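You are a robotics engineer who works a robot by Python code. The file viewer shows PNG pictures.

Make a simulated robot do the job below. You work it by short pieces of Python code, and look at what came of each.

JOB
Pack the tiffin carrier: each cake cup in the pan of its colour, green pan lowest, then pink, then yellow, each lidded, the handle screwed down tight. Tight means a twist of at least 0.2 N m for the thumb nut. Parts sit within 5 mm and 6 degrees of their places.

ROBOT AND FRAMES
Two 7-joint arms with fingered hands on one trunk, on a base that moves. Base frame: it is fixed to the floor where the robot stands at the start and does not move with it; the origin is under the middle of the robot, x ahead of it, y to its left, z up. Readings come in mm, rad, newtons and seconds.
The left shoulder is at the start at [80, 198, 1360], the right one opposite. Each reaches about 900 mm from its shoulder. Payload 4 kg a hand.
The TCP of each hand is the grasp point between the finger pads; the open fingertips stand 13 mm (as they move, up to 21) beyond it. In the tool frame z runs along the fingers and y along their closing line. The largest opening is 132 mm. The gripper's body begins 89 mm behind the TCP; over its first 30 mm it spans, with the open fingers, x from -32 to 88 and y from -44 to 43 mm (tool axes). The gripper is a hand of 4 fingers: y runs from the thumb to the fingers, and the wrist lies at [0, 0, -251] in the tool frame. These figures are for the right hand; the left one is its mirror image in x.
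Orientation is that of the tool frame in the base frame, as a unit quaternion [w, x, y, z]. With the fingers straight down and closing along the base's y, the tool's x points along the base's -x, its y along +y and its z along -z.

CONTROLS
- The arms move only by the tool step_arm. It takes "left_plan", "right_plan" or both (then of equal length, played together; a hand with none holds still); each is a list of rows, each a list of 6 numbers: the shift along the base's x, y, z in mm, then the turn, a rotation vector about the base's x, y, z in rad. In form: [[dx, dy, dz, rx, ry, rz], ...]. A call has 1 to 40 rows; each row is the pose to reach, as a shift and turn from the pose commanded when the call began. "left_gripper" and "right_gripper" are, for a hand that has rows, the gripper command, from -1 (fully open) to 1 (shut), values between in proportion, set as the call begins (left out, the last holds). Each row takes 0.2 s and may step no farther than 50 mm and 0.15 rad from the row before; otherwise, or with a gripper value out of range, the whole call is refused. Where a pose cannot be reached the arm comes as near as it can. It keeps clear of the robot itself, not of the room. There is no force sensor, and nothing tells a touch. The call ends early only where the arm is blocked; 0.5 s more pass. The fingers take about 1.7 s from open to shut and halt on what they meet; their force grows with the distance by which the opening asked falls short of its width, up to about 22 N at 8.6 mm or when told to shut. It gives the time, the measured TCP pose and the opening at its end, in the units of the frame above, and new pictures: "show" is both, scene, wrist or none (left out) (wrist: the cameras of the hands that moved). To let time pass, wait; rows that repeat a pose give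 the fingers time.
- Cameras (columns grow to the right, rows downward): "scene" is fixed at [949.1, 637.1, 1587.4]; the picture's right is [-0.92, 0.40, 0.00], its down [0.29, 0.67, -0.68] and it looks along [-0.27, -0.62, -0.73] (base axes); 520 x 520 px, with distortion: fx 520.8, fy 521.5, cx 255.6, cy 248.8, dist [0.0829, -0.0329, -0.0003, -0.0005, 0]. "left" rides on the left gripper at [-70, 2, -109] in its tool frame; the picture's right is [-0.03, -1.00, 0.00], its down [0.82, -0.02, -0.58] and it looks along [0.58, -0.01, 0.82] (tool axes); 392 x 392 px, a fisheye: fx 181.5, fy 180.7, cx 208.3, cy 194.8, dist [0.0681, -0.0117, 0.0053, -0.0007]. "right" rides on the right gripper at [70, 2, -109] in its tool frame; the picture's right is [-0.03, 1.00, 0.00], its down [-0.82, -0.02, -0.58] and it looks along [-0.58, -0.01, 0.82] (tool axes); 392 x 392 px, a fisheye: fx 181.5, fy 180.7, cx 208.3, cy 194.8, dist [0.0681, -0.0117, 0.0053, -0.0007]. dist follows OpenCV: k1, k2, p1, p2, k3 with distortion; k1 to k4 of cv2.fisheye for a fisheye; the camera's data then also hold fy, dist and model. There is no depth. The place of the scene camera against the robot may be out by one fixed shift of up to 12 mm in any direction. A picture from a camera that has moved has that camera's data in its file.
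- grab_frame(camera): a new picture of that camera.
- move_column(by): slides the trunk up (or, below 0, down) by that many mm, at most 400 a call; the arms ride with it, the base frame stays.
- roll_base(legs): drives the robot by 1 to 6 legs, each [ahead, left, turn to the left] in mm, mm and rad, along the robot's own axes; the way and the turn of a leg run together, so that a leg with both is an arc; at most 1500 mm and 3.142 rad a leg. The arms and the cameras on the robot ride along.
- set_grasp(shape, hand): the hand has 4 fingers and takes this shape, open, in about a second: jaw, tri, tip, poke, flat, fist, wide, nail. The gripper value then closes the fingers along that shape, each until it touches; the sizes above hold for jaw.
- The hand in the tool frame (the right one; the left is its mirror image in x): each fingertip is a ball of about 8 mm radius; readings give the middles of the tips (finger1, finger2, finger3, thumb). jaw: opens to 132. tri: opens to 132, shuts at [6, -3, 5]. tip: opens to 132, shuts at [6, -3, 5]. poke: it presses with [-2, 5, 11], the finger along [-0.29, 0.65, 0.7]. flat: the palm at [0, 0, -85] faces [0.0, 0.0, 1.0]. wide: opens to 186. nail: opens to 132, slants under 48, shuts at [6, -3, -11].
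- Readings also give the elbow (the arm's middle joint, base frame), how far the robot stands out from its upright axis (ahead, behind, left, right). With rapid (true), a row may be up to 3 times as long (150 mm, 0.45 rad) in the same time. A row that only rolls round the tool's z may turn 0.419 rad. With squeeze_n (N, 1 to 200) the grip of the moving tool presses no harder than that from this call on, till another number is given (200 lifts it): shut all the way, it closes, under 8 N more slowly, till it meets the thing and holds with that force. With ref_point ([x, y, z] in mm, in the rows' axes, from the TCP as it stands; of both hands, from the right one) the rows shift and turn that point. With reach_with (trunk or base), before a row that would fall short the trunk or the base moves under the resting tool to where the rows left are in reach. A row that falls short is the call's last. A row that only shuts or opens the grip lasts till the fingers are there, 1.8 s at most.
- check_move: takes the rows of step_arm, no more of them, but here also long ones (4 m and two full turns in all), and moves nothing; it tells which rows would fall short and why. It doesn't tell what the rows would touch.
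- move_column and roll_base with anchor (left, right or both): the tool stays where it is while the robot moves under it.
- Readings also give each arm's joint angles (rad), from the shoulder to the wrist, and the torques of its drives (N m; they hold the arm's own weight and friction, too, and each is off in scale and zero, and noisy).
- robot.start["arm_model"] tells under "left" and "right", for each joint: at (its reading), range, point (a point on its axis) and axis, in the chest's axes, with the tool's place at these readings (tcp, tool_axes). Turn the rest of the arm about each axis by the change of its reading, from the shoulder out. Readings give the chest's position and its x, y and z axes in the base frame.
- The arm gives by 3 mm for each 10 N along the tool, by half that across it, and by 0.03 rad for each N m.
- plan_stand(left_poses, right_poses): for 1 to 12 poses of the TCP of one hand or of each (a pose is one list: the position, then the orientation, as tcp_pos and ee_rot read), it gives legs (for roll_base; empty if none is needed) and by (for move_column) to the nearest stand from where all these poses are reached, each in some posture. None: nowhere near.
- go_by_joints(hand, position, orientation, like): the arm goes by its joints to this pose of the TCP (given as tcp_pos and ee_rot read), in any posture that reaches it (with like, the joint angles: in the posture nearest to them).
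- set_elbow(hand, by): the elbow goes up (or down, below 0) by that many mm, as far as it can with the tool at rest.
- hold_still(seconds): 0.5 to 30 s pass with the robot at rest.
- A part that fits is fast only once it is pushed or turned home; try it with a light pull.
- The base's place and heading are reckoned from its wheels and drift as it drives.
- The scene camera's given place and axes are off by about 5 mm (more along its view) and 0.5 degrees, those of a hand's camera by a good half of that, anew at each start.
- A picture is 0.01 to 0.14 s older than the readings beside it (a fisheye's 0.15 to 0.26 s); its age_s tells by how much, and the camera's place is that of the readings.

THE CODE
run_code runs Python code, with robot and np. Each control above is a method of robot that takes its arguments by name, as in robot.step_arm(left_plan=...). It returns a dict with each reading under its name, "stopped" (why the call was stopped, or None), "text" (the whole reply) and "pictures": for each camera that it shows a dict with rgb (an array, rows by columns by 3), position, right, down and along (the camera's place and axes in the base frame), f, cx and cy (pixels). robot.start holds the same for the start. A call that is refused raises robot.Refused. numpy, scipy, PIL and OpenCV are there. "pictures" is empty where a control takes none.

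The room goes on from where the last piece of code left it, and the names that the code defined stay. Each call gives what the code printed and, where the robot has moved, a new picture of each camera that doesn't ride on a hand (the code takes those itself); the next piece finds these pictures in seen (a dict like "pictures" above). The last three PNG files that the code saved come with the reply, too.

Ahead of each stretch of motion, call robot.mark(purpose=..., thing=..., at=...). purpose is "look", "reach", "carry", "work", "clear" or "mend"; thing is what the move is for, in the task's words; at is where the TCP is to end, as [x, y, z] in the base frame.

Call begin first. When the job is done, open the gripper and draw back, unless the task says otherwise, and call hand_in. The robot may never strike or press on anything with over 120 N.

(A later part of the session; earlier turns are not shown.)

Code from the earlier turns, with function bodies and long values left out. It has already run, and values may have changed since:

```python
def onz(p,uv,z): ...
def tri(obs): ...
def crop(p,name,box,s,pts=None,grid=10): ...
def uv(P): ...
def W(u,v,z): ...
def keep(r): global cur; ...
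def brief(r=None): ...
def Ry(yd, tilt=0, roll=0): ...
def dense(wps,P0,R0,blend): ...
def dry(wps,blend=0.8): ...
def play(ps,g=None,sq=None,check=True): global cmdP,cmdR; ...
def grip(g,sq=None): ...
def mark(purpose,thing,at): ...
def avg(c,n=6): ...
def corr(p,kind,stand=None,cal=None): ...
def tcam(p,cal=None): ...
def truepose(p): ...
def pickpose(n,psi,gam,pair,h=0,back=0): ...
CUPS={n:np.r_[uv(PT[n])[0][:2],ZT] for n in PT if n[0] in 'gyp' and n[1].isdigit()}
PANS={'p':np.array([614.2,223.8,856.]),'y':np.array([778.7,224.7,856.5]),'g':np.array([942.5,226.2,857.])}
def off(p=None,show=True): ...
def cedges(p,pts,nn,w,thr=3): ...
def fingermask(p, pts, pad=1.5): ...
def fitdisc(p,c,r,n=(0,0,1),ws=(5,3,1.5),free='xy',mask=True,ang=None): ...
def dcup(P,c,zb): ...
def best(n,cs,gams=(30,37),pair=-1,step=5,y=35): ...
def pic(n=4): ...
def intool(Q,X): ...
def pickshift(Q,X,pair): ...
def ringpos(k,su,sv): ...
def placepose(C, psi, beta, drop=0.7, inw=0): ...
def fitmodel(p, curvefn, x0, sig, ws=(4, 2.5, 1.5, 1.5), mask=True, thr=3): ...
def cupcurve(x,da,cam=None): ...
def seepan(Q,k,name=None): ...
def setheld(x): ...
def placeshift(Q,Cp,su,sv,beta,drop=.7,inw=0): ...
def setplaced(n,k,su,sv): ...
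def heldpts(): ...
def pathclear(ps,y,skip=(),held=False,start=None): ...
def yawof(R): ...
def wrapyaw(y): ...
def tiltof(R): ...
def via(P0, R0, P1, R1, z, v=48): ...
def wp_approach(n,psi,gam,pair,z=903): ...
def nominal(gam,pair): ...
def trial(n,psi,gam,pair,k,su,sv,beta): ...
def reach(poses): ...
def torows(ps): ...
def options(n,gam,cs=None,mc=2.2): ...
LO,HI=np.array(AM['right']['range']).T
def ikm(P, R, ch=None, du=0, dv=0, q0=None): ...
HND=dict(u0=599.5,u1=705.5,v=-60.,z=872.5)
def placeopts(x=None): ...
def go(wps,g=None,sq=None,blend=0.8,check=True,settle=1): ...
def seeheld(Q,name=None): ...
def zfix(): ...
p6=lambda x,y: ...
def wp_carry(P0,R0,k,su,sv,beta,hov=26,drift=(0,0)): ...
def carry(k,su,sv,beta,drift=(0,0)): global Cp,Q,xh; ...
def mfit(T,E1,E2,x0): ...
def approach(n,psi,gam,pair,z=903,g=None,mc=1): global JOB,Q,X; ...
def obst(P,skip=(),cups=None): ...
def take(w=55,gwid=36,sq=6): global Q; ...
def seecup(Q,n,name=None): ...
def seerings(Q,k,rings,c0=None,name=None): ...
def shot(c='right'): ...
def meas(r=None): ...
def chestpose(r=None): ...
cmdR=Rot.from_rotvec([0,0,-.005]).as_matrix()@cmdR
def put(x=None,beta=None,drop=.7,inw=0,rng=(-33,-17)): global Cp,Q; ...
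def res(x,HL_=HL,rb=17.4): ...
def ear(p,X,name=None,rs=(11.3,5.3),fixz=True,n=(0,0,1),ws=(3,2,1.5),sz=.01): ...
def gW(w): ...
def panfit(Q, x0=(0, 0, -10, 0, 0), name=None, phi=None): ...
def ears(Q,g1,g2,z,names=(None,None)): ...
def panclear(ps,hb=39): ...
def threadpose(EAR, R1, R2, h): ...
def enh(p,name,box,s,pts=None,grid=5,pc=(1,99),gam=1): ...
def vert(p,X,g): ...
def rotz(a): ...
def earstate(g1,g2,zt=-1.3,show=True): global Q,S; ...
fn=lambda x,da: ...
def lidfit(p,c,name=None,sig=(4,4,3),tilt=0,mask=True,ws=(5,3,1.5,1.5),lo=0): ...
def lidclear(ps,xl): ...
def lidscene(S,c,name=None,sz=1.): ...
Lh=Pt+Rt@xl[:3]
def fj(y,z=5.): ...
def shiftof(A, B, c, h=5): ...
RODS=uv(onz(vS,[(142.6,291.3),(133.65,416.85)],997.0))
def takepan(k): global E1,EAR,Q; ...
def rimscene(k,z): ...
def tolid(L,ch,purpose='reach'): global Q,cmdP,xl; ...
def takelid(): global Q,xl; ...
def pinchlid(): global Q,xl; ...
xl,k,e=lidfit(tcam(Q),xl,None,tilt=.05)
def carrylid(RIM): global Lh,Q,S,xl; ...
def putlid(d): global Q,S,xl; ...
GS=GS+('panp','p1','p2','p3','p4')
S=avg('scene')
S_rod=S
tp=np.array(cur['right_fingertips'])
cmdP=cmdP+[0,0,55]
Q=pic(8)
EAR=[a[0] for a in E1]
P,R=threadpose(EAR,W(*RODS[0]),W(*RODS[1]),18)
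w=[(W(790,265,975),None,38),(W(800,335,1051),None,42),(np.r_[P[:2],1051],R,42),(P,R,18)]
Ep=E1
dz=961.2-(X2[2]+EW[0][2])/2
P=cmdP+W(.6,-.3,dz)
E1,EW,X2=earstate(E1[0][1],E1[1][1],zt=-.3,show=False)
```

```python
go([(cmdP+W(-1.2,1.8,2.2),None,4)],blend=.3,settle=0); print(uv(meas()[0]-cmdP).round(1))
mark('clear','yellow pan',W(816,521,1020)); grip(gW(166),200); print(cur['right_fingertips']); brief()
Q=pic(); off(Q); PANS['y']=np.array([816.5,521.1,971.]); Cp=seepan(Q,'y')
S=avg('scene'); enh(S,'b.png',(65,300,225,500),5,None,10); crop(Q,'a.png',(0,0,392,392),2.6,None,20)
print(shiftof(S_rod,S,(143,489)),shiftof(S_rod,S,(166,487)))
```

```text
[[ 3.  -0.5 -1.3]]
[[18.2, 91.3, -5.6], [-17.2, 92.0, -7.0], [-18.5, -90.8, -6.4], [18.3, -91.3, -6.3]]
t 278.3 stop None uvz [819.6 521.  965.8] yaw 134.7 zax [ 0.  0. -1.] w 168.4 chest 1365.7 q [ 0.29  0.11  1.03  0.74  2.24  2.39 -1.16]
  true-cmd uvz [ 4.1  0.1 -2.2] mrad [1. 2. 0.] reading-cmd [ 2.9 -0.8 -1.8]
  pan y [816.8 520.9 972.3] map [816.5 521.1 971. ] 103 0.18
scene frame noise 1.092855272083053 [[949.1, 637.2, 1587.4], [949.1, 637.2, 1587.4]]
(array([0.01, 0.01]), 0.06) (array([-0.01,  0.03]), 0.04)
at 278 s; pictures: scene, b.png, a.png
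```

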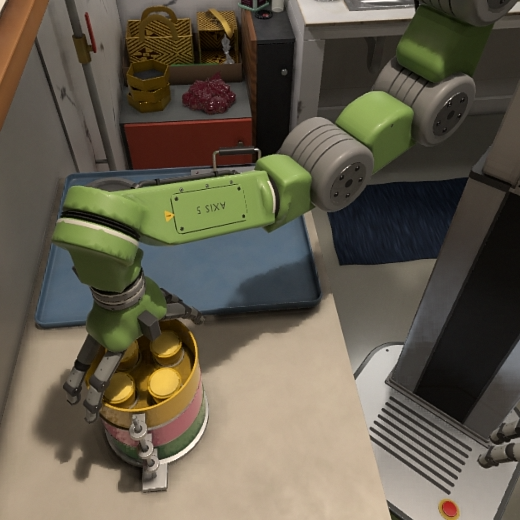

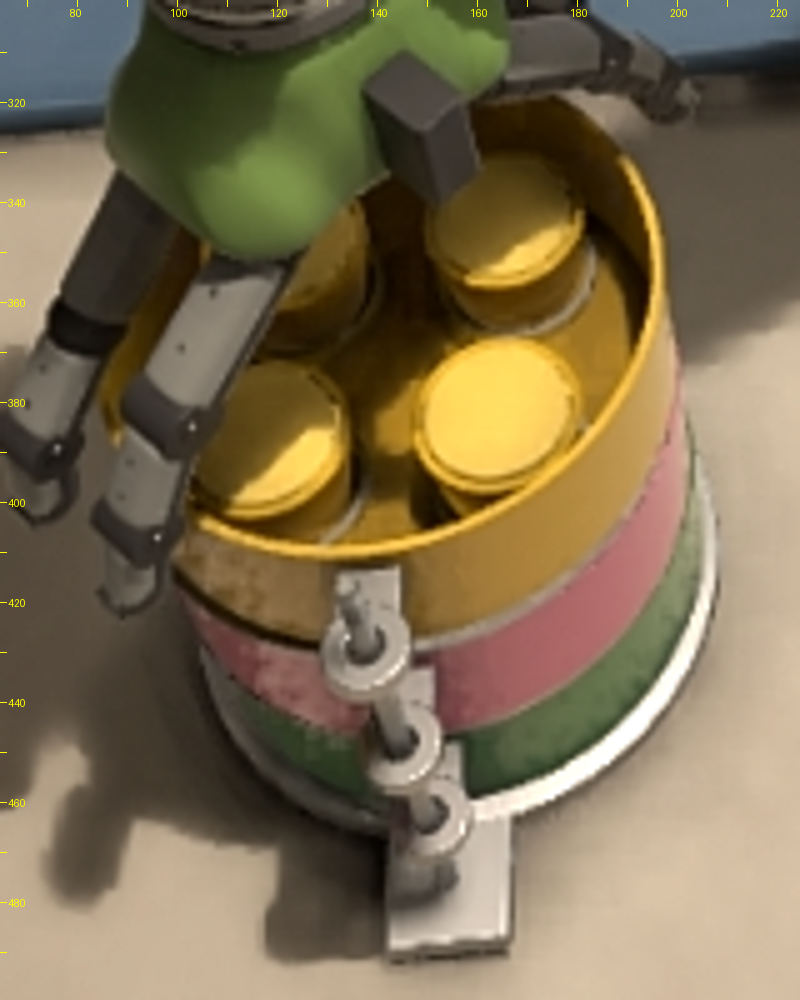

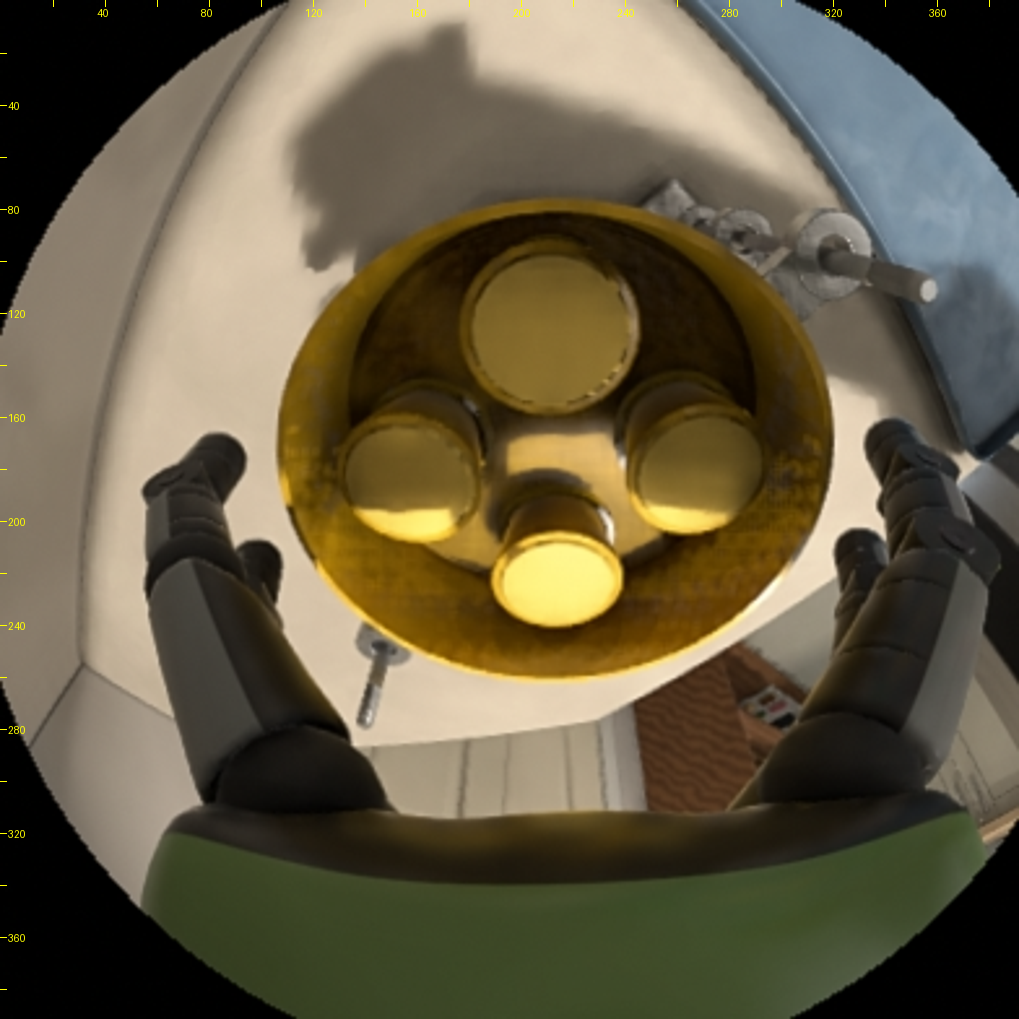

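```python
Qy=pic(8); Sy=S; PANS['y']=np.array([816.8,520.9,972.])
for n,(su,sv) in zip([n for n in CUPS if n[0]=='y'],((1,1),(-1,1),(-1,-1),(1,-1))): setplaced(n,'y',su,sv)
enh(Qy,'b.png',(335,95,372,128),22,None,2); enh(Qy,'c.png',(128,240,160,285),18,None,2)
tolid(np.array([938.7,19,820.]),1298)
RIM,Sp=rimscene('y',972.)
```

```text
t 283.9 stop None uvz [930.4  34.3 841.2] yaw 134.7 zax [-0.  0. -1.] w 28.3 chest 1301.4 q [ 1.24  0.74  0.44  0.33  2.57  1.83 -1.78]
  true-cmd uvz [ 1.1  3.3 -3.3] mrad [ 1.  2. -4.] reading-cmd [ 0.5  1.8 -2.8]
lid in tool [17.91  2.21 22.08  0.    0.  ] 149 0.2 [[940.   18.5 818.6]]
scene frame noise 1.0937603185342766 [[949.1, 637.2, 1587.4], [949.1, 637.2, 1587.4]]
rim by scene [[817.6 519.8 972. ]] 72 0.1
at 284 s; pictures: scene, b.png, c.png, a.png
```

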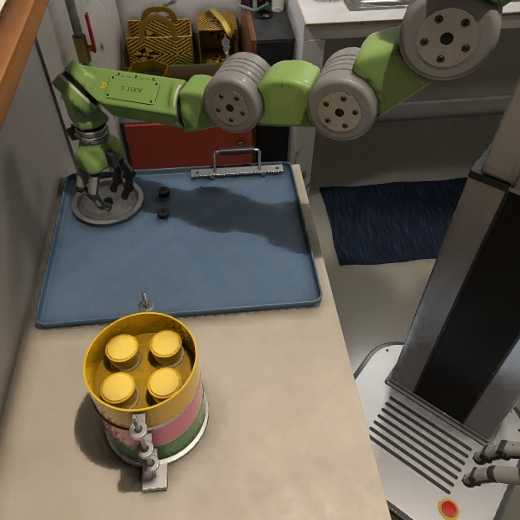

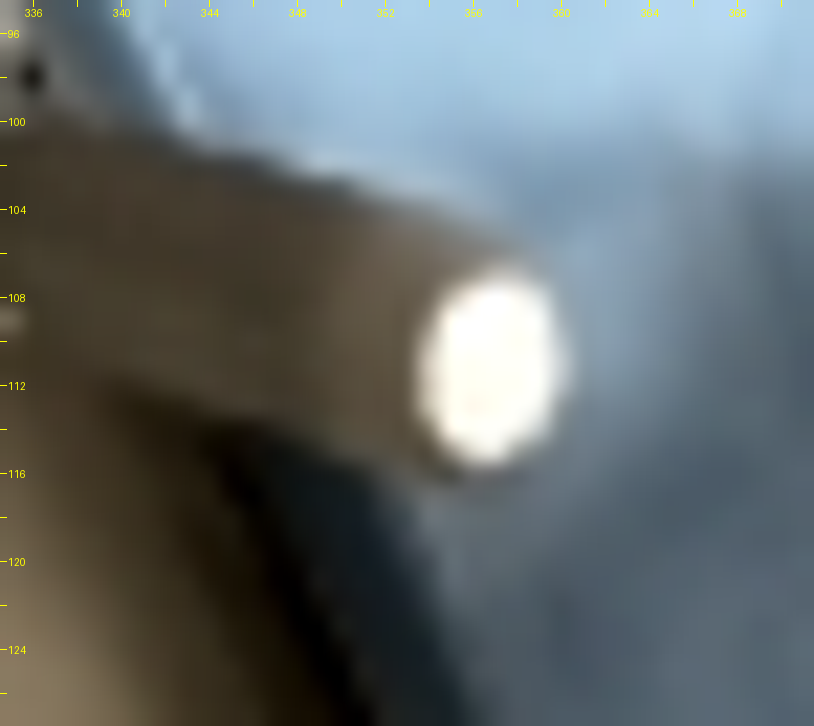

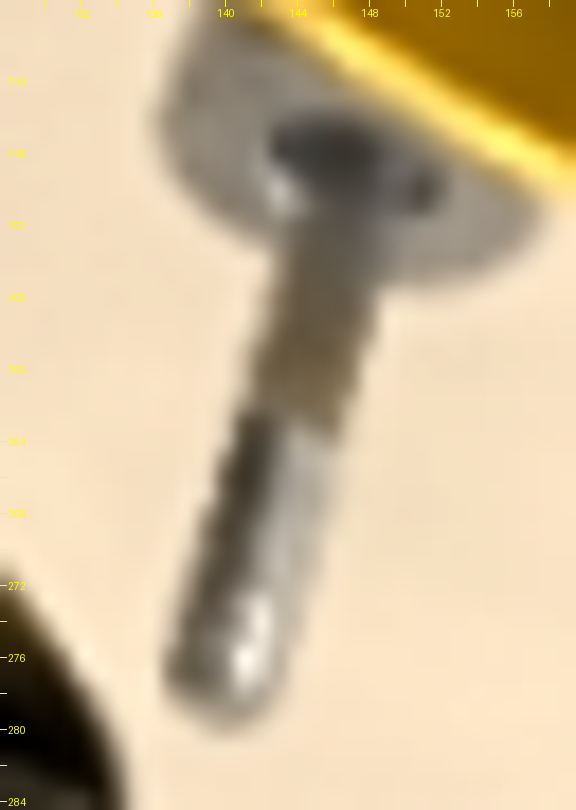

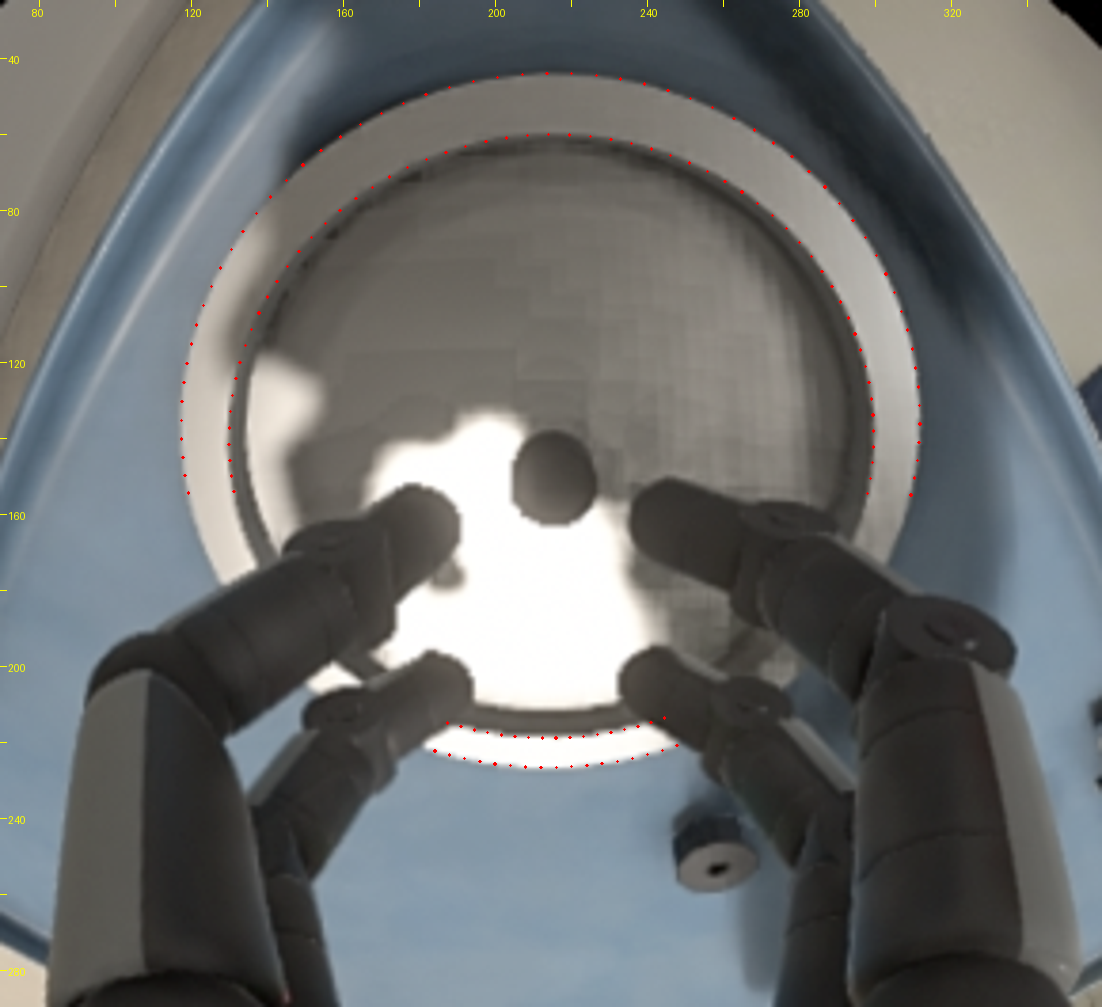

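```python
tgt=cmdP+cmdR@np.array([xl[0]-18.3,xl[1]-.3,xl[2]-1.6])
go([(tgt,None,9)],blend=.4); Q=pic(); off(Q); xl,k,e=lidfit(tcam(Q),[18,0,2.5],None); print('lid in tool',xl.round(2),k,e,cur['right_fingertips'])
assert abs(xl[0]-18.2)<2.5 and abs(xl[1])<4 and 0<xl[2]<3.3
play([(cmdP,cmdR)]*7,1,200,False); tp=np.array(cur['right_fingertips']); print(tp.tolist())
if tp[0,1]-tp[3,1]>29: keep(robot.hold_still(seconds=0.5)); tp=np.array(cur['right_fingertips']); print(tp.tolist())
assert 24<tp[0,1]-tp[3,1]<29
mark('carry','lid',RIM); keep(robot.move_column(by=50)); cmdP=cmdP+[0,0,50]; brief(); tp=np.array(cur['right_fingertips']); print(tp.tolist())
Q=pic(); xl,k,e=lidfit(tcam(Q),xl,'b.png',tilt=.05); print('lid in tool',xl.round(3),k,e); assert tp[0,1]-tp[3,1]>22 and abs(xl[2]-2.5)<2
def carrylid(RIM):
    global Q,xl,S,Lh
    R=Ry(135); Pc=RIM+[0,0,2.5+17+3]-R@(xl[:3]+[.5,0,0])+W(-1.5,-1.2,0); mark('carry','lid',Pc-[0,0,17])
    w=[(W(880,330,1032),R,46),(np.r_[Pc[:2],1032],R,44),(Pc,R,20)]
    ps=dense(w,cmdP,cmdR,1.); print(len(ps),lidclear(ps,xl),pathclear(ps,14,('lids',))[0]); assert lidclear(ps,xl)>10
    go(w,blend=1.); brief(); print(cur['right_fingertips'])
    Q=pic(6); off(Q); xl,k,e=lidfit(tcam(Q),xl,'a.png',tilt=.05); Pt,Rt=truepose(Q); Lh=Pt+Rt@xl[:3]; print('lid in tool',xl.round(3),k,e,'by hand',uv(Lh).round(1))
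    S=avg('scene'); x,k,e,cv=lidscene(S,Lh,sz=.01); print('lid by scene',uv(x).round(1),k,e,'offset',uv(x-RIM).round(1)); enh(S,'c.png',(65,280,225,490),5,cv,10)
    vq=corr(Q,'hand'); x1,k,e=ear(vq,RIM+W(0,-93.3,-9.4)+(Lh-x)*[1,1,0],'b.png',rs=(10.8,4.7)); print('ear1',uv(x1[:3]).round(1),k,e,'offset',uv(Lh-x1[:3]-W(0,93.3,0)).round(1))
carrylid(RIM)
```

```text
true-cmd uvz [ 2.3  3.6 -1. ] mrad [ 2.  4. -3.] reading-cmd [ 2.7  2.  -2.3]
lid in tool [19.19  1.21  5.73  0.   -0.  ] 153 0.19 [[18.2, 22.2, 5.5], [-18.9, 22.0, 5.1], [-17.7, -21.8, 5.4], [18.1, -21.8, 5.2]]
Traceback (most recent call last):
  File "code175", line 4, in <module>
    assert abs(xl[0]-18.2)<2.5 and abs(xl[1])<4 and 0<xl[2]<3.3
           ^^^^^^^^^^^^^^^^^^^^^^^^^^^^^^^^^^^^^^^^^^^^^^^^^^^^
AssertionError
at 285 s; pictures: scene
```

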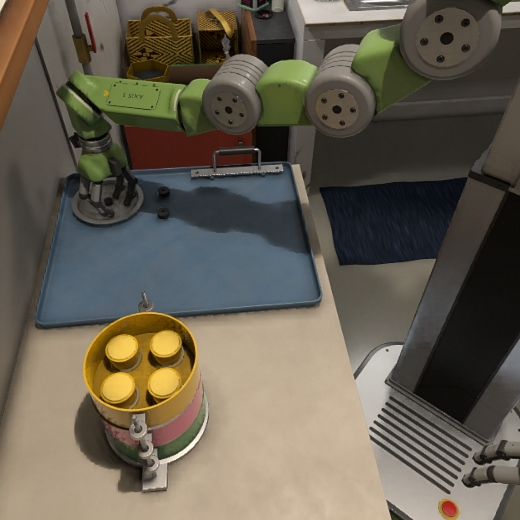

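```python
Q=pic(); off(Q); xl,k,e=lidfit(tcam(Q),xl,None); print('lid in tool',xl.round(2),k,e); brief()
```

```text
true-cmd uvz [ 2.3  3.6 -1. ] mrad [ 2.  4. -3.] reading-cmd [ 2.7  2.  -2.3]
lid in tool [19.2   1.21  5.74  0.   -0.  ] 153 0.2
t 284.7 stop None uvz [930.9  33.4 821.2] yaw 134.7 zax [-0. -0. -1.] w 28.3 chest 1301.5 q [ 1.24  0.78  0.35  0.33  2.6   1.76 -1.75]
at 285 s; pictures: none, as the robot has not moved
```

```python
tgt=cmdP+cmdR@np.array([xl[0]-18.3,xl[1]-.3,xl[2]-2.0])
go([(tgt,None,6)],blend=.2,settle=0); Q=pic(); xl,k,e=lidfit(tcam(Q),[18,0,2.5],None); print('lid in tool',xl.round(2),k,e)
assert xl[2]<4
play([(cmdP,cmdR)]*7,1,200,False); tp=np.array(cur['right_fingertips']); print(tp.tolist())
if tp[0,1]-tp[3,1]>29: keep(robot.hold_still(seconds=0.5)); tp=np.array(cur['right_fingertips']); print(tp.tolist())
assert 24<tp[0,1]-tp[3,1]<29
Q=pic(); xl,k,e=lidfit(tcam(Q),xl,None); print('lid in tool',xl.round(2),k,e); assert xl[2]<3.6
mark('carry','lid',RIM); keep(robot.move_column(by=50)); cmdP=cmdP+[0,0,50]; brief(); tp=np.array(cur['right_fingertips']); print(tp.tolist())
Q=pic(); xl,k,e=lidfit(tcam(Q),xl,'b.png',tilt=.05); print('lid in tool',xl.round(3),k,e); assert tp[0,1]-tp[3,1]>22 and abs(xl[2]-2.5)<2
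def carrylid(RIM):
    global Q,xl,S,Lh
    R=Ry(135); Pc=RIM+[0,0,2.5+17+3]-R@(xl[:3]+[.5,0,0])+W(-1.5,-1.2,0); mark('carry','lid',Pc-[0,0,17])
    w=[(W(880,330,1034),R,46),(np.r_[Pc[:2],1034],R,44),(Pc,R,20)]
    ps=dense(w,cmdP,cmdR,1.); print(len(ps),lidclear(ps,xl),pathclear(ps,14,('lids',))[0]); assert lidclear(ps,xl)>10
    go(w,blend=1.); brief(); print(cur['right_fingertips'])
    Q=pic(6); off(Q); xl,k,e=lidfit(tcam(Q),xl,'a.png',tilt=.05); Pt,Rt=truepose(Q); Lh=Pt+Rt@xl[:3]; print('lid in tool',xl.round(3),k,e,'by hand',uv(Lh).round(1))
    S=avg('scene'); x,k,e,cv=lidscene(S,Lh,sz=.01); print('lid by scene',uv(x).round(1),k,e,'offset',uv(x-RIM).round(1)); enh(S,'c.png',(65,280,225,490),5,cv,10)
    vq=corr(Q,'hand'); x1,k,e=ear(vq,RIM+W(0,-93.3,-9.4)+(Lh-x)*[1,1,0],'b.png',rs=(10.8,4.7)); print('ear1',uv(x1[:3]).round(1),k,e,'offset',uv(Lh-x1[:3]-W(0,93.3,0)).round(1))
carrylid(RIM)
```

```text
lid in tool [17.66  0.89  2.84  0.   -0.  ] 154 0.2
[[17.6, 16.1, 5.0], [-18.1, 5.9, 5.1], [-18.2, -6.2, 4.8], [18.8, -14.0, 4.9]]
[[17.2, 15.8, 3.1], [-17.9, 5.2, 4.2], [-17.7, -5.1, 4.5], [18.1, -10.8, 4.1]]
lid in tool [16.39  2.02  1.26  0.   -0.  ] 149 0.2
t 289.0 stop None uvz [931.9  33.  866. ] yaw 134.8 zax [-0.  0. -1.] w 9.6 chest 1347.5 q [ 1.24  0.79  0.35  0.32  2.6   1.75 -1.75]
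[[18.3, 14.6, 3.8], [-17.9, 5.2, 4.2], [-17.7, -5.1, 4.5], [18.1, -10.8, 4.1]]
lid in tool [15.95  1.91  1.72 -0.02 -0.  ] 147 0.19
16 12.2 (22.9, 'rods', 10)
t 292.5 stop None uvz [810.9 537.7 991.8] yaw 134.8 zax [-0. -0. -1.] w 9.6 chest 1351.6 q [ 0.25  0.1   1.19  0.63  2.16  2.5  -1.2 ]
[[18.3, 14.6, 3.8], [-17.9, 5.2, 4.2], [-17.7, -5.1, 4.5], [18.1, -10.8, 4.1]]
  true-cmd uvz [ 2.   3.4 -3.1] mrad [ 2.  3. -4.] reading-cmd [ 3.2  3.1 -4.4]
lid in tool [15.01  2.58  1.8   0.    0.  ] 142 0.24 by hand [[816.5 522.6 991.3]]
scene frame noise 1.092412321859147 [[949.1, 637.2, 1587.4], [949.1, 637.2, 1587.4]]
lid by scene [[818.1 522.2 991.3]] 192 0.47 offset [[ 0.5  2.4 19.3]]
ear1 [[816.7 427.9 962.6]] 57 0.18 offset [[-0.3  1.3 28.7]]
at 293 s; pictures: scene, a.png, c.png, b.png
```

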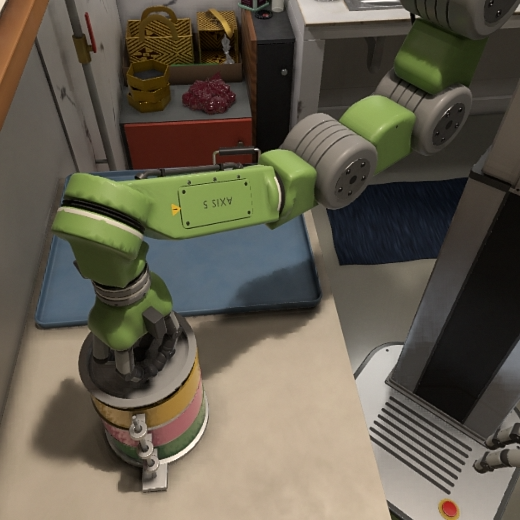

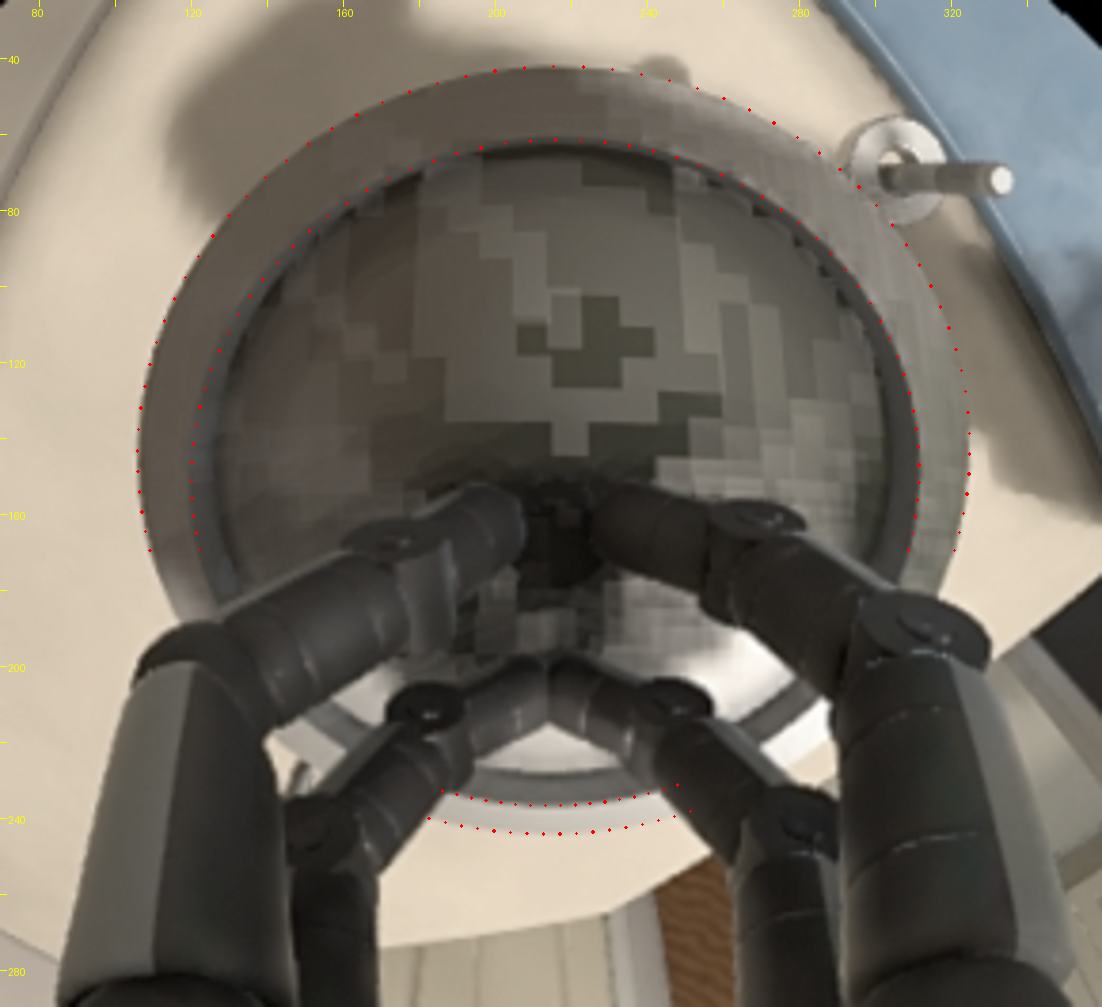

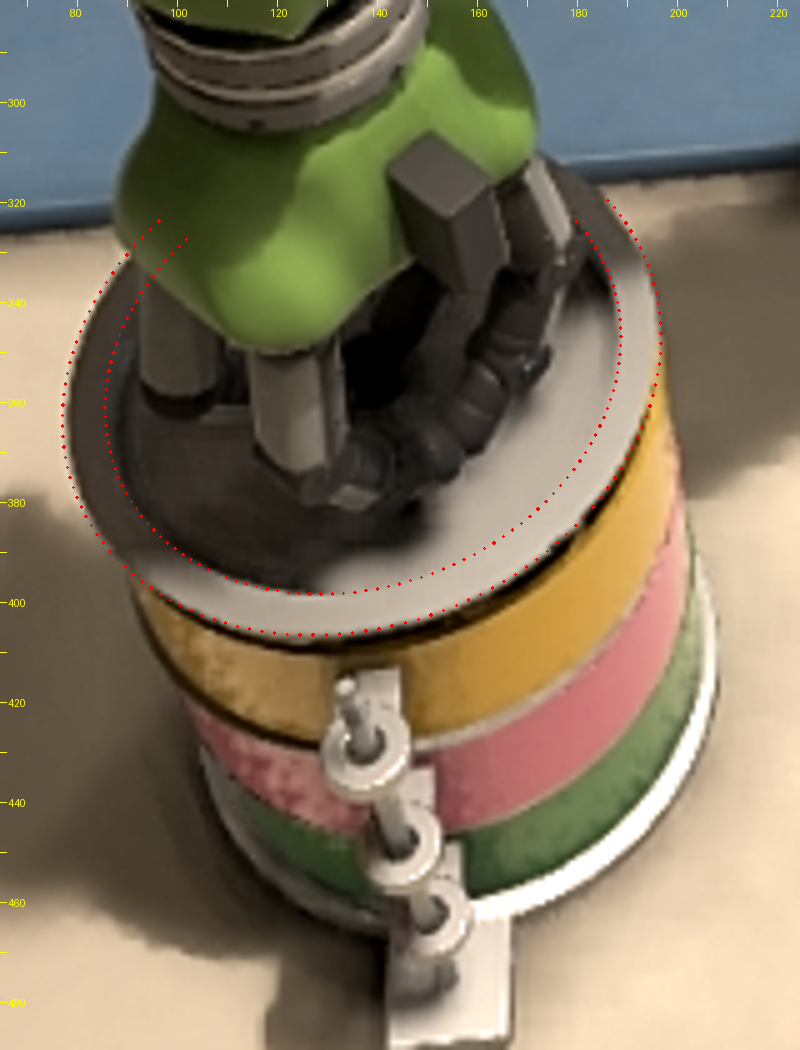

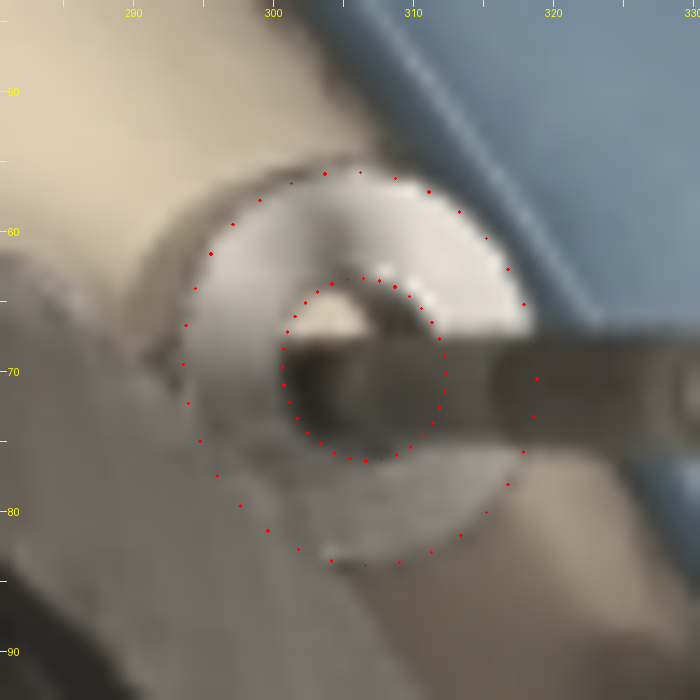

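```python
Ql=Q; putlid((-.4,-1.7,-17.3))
Q=pic(6); crop(Q,'a.png',(0,0,392,392),2.6,None,20); S=avg('scene'); enh(S,'b.png',(180,135,295,190),9,None,5)
```

```text
true-cmd uvz [ 2.3  3.7 -1.5] mrad [ 2. -1. -4.] reading-cmd [ 2.5  3.8 -2. ]
lid in tool [15.    2.77  1.69  0.02  0.  ] 137 0.19 [[816.2 521.  975.7]]
[[17.9, 30.3, 5.0], [-17.6, 24.3, 4.9], [-17.8, -24.2, 5.1], [18.2, -23.4, 5.0]]
lid in tool [15.5   1.65  3.17  0.02  0.  ] 146 0.2 [[816.2 521.5 974.9]]
scene frame noise 1.0961650561264178 [[949.1, 637.2, 1587.4], [949.1, 637.2, 1587.4]]
at 296 s; pictures: scene, a.png, b.png
```

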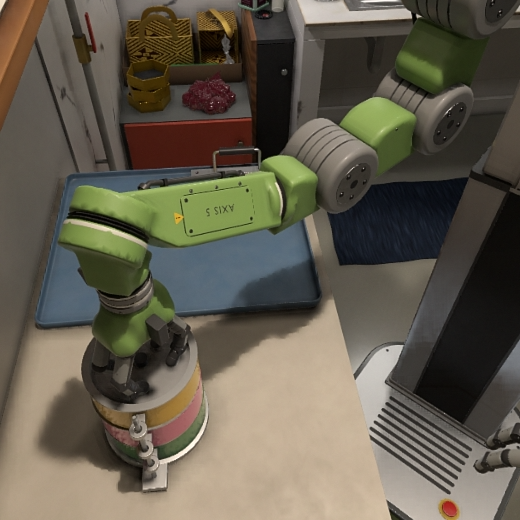

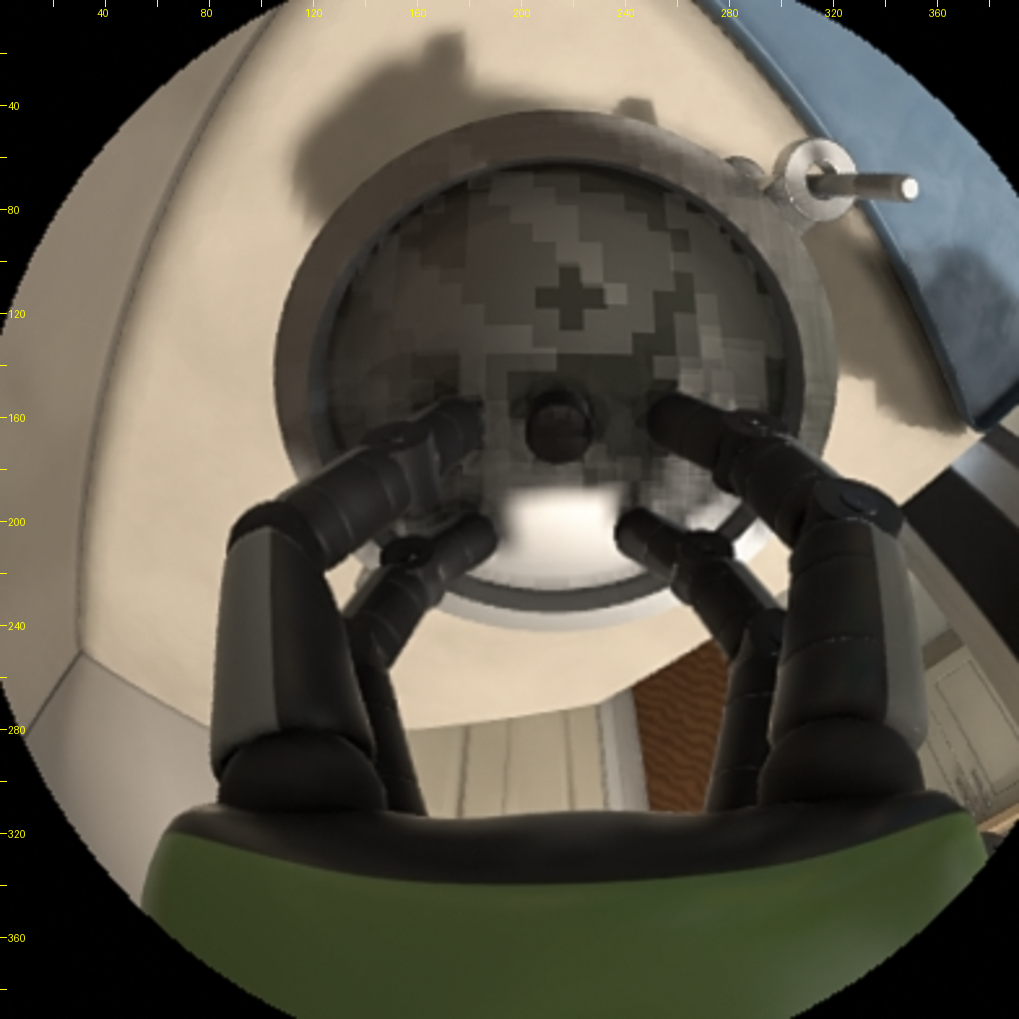

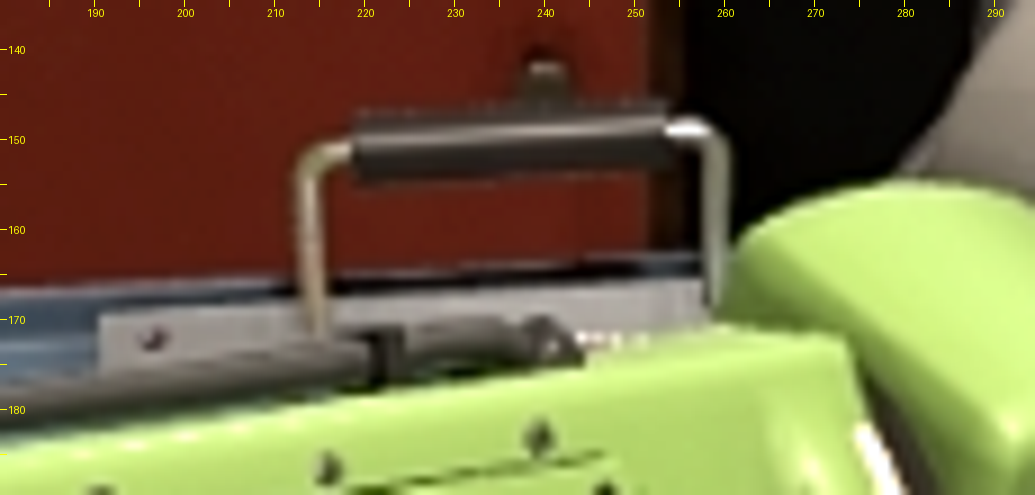

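```python
print(HND,LO,HI)
GS=GS+('pany','y1','y2','y3','y4','lids')
w=[(np.r_[cmdP[:2],1024],None,30),(W(800,340,1024),Ry(105),48),(W(740,120,975),Ry(50),48),(W(660,-45,935),Ry(4),48),(W(652,-61,912),Ry(0),25)]
ps=dense(w,cmdP,cmdR,.9); print(len(ps),pathclear(ps,28,GS)); dry(w+[(W(652,-61,876),None,20),(W(652,-61,930),None,20)],.9)
for ch in (1330,1352,1380,1400): print(ch,ikm(W(652,-61,876),Ry(0),ch),ikm(W(652,-61,930),Ry(0),ch),ikm(W(816,521,1074),Ry(90),ch),ikm(W(816,521,1045),Ry(90),ch),ikm(W(760,330,1074),Ry(70),ch))
```

```text
{'u0': 599.5, 'u1': 705.5, 'v': -61.0, 'z': 872.0} [-1.87 -1.15 -0.45  0.03 -2.86 -2.86 -3.  ] [1.87 2.16 1.66 2.57 2.86 2.86 3.  ]
21 [(13.1, 'rods', 4), (18.0, 'rods', 4), (20.7, 'rods', 3)]
25 every row is in reach
1330 0.14 j1 0.14 j1 0.16 j3 0.23 j3 X49 j3
1352 0.14 j1 0.14 j1 0.21 j3 0.28 j6 X33 j3
1380 0.14 j1 0.14 j1 0.28 j6 0.35 j6 X13 j6
1400 0.14 j1 0.14 j1 0.33 j6 0.40 j6 0.00 j3
at 296 s; pictures: scene
```

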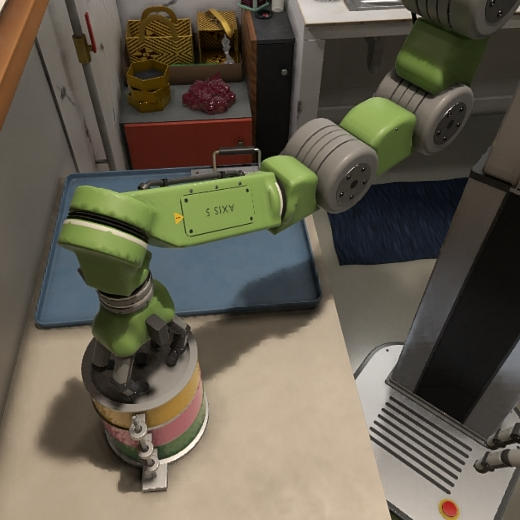

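```python
mark('reach','handle',W(652,-61,876)); go(w,g=gW(42),sq=200,blend=.9); brief(); print(cur['right_fingertips'])
Q=pic(8); off(Q); crop(Q,'a.png',(0,0,392,392),2.8,None,20)
S=avg('scene'); S_lid=S; vs=corr(S,'scene'); x,k,e=lidfit(vs,W(817.5,520.5,974.5),None,sig=(4,4,.01),mask=False,ws=(3,2,1.5),tilt=.03); print('lid',uv(x[:3]).round(1),x[3:].round(3),k,e)
enh(S,'c.png',(65,280,225,500),5,None,10)
```

```text
t 300.9 stop None uvz [656.  -54.4 907.8] yaw -0.0 zax [-0. -0. -1.] w 42.0 chest 1354.2 q [ 1.72 -0.18  0.99  1.08  2.22  2.41 -0.25]
[[17.6, 29.2, 4.7], [-17.9, 29.3, 4.0], [-19.0, -29.4, 5.2], [18.1, -28.7, 4.3]]
  true-cmd uvz [ 1.3  4.4 -3.8] mrad [1. 1. 0.] reading-cmd [ 2.1  3.6 -4.2]
scene frame noise 1.0940647068943339 [[949.1, 637.2, 1587.4], [949.1, 637.2, 1587.4]]
lid [[818.1 520.7 974.5]] [0.01 0.  ] 236 0.17
at 301 s; pictures: scene, a.png, c.png
```

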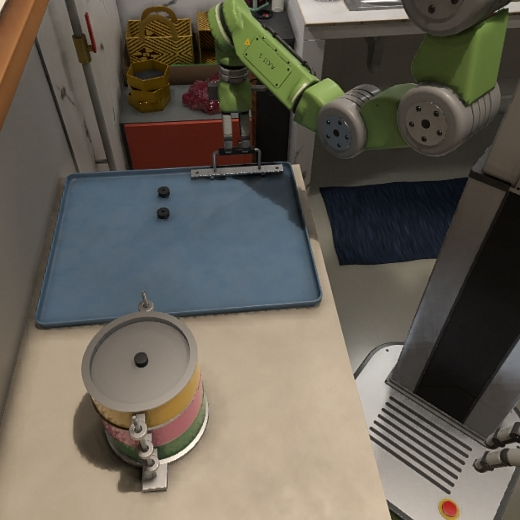

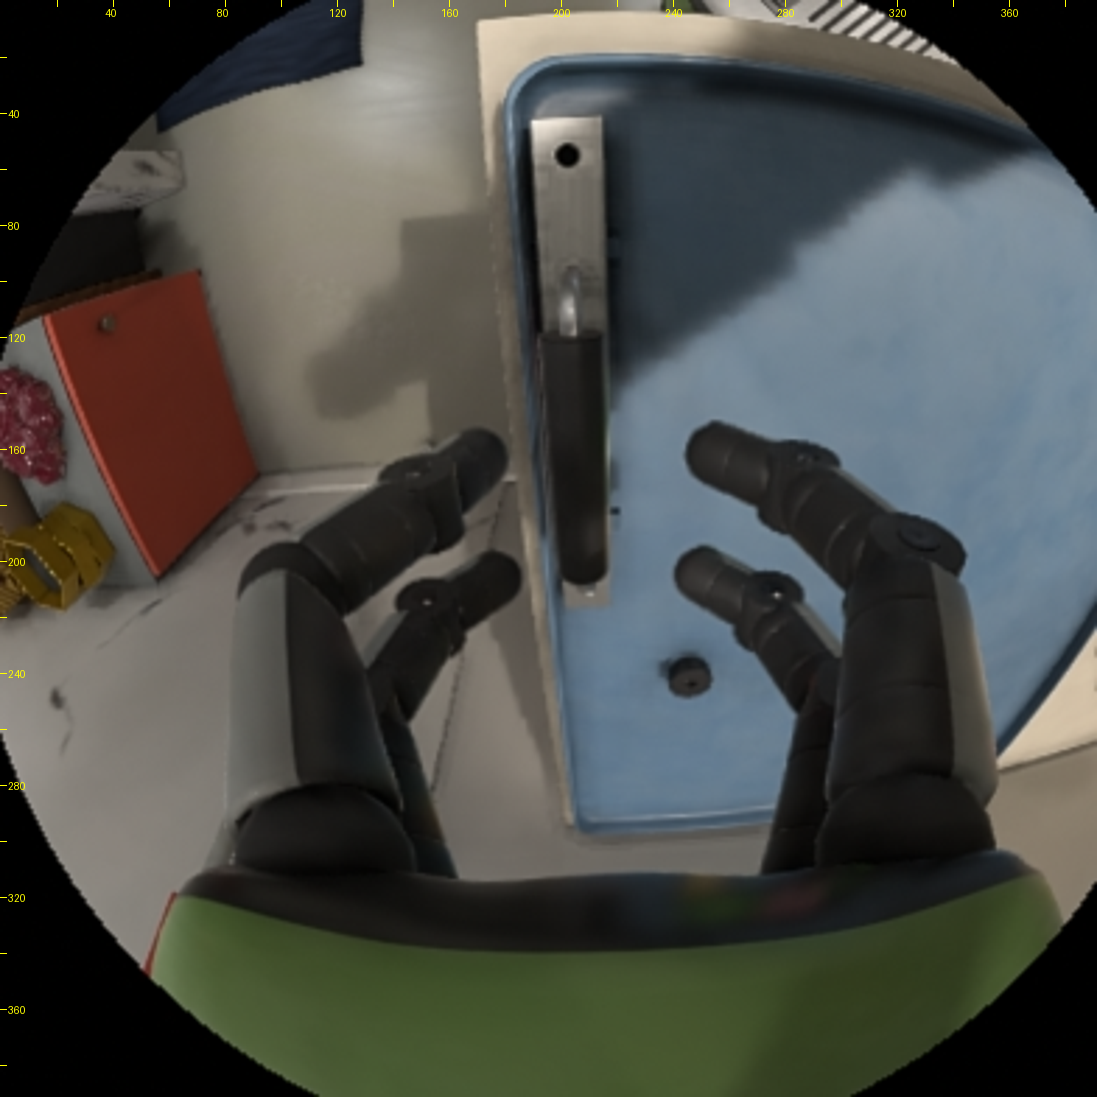

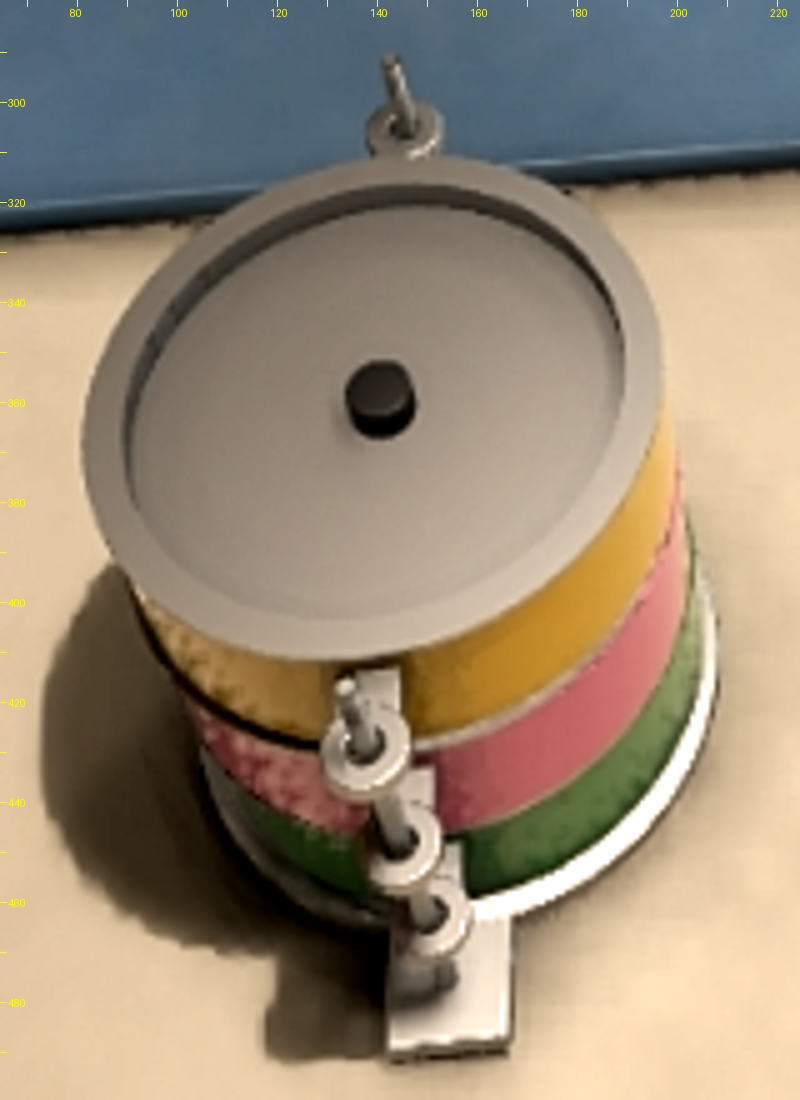

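```python
enh(Q,'a.png',(180,35,230,130),11,None,5,(1,99),.7); enh(Q,'b.png',(185,170,235,225),16,None,5,(1,99),.7); enh(S,'c.png',(185,138,290,186),10,None,5)
```

```text
at 301 s; pictures: a.png, b.png, c.png
```

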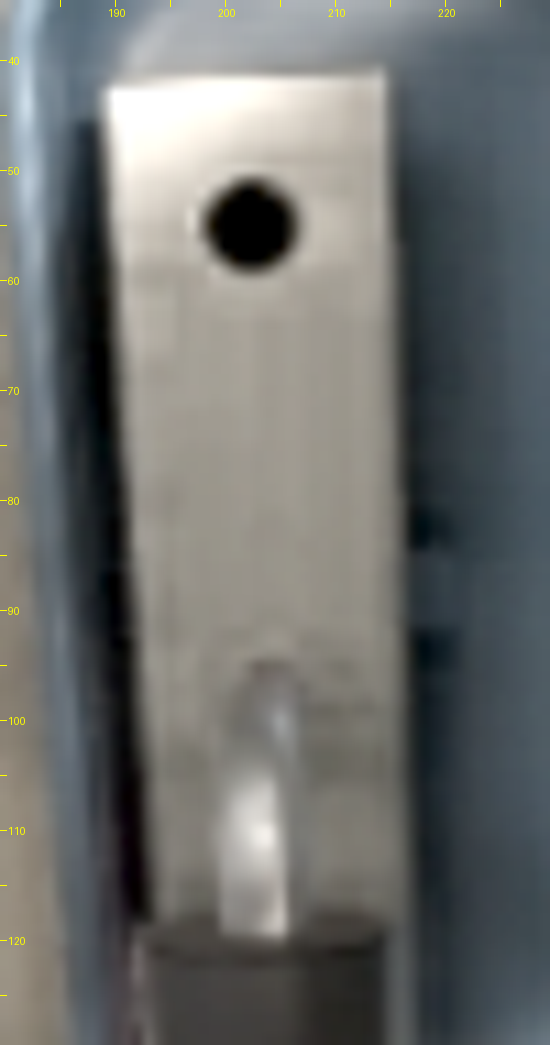

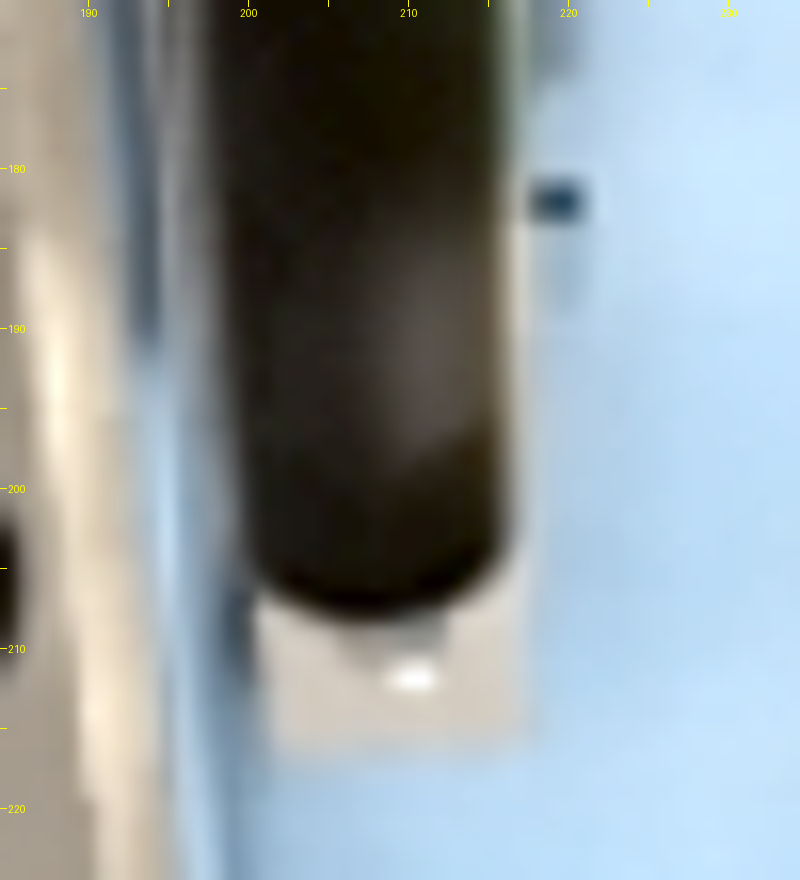

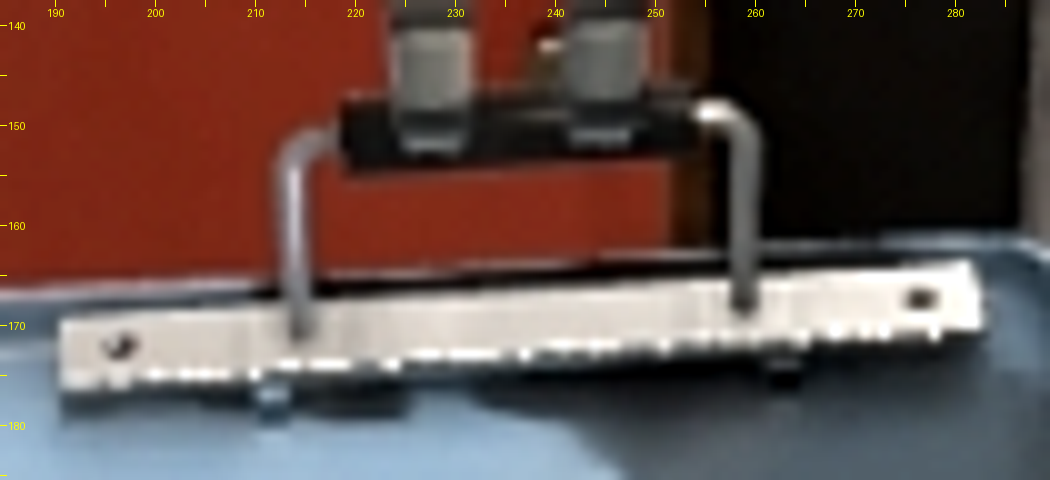

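```python
vq=corr(Q,'hand'); T=tcam(Q); Pt,Rt=truepose(Q)
H1,r=tri([(vq,(202.3,54.9)),(vs,(276.4,167.3))]); print('hole1',uv(H1).round(1),r)
G1,r=tri([(vq,(203.7,119.3)),(vs,(253.8,149.3))]); print('grip near end',uv(G1).round(1),r)
zs=H1[2]; C=onz(vq,[(189.0,42.3),(214.6,41.0),(201.2,216.8),(217.7,216.0)],zs); print(uv(C).round(1)); print('holes by scene',uv(onz(vs,[(276.4,167.3),(196.6,172.0)],zs)).round(1))
print('hole dia',np.linalg.norm(np.subtract(*onz(vq,[(198,54.9),(206.6,54.9)],zs))).round(1))
Gs=onz(vq,[(192.8,121),(214.7,121),(200.2,202),(216.2,202)],G1[2]); print(uv(Gs).round(1)); print('grip by scene',uv(onz(vs,[(253.8,149.3),(218.6,151.2)],G1[2])).round(1)); print('tcp',uv(Pt).round(1))
```

```text
hole1 [[557.1 -63.4 815.3]] [array([-0. ,  0.5]), array([ 0.2, -0. ])]
grip near end [[611.6 -62.4 871.1]] [array([ 0.1, -0.7]), array([-0.2, -0.1])]
[[543.1 -75.7 815.3]
 [542.8 -51.2 815.3]
 [762.2 -73.8 815.3]
 [761.3 -49.7 815.3]]
holes by scene [[557.6 -63.3 815.3]
 [744.7 -63.  815.3]]
hole dia 8.3
[[613.2 -71.  871.1]
 [613.7 -54.2 871.1]
 [692.  -69.3 871.1]
 [692.4 -53.5 871.1]]
grip by scene [[611.2 -62.2 871.1]
 [690.8 -62.3 871.1]]
tcp [[653.3 -56.6 908.2]]
at 301 s; pictures: none, as the robot has not moved
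```

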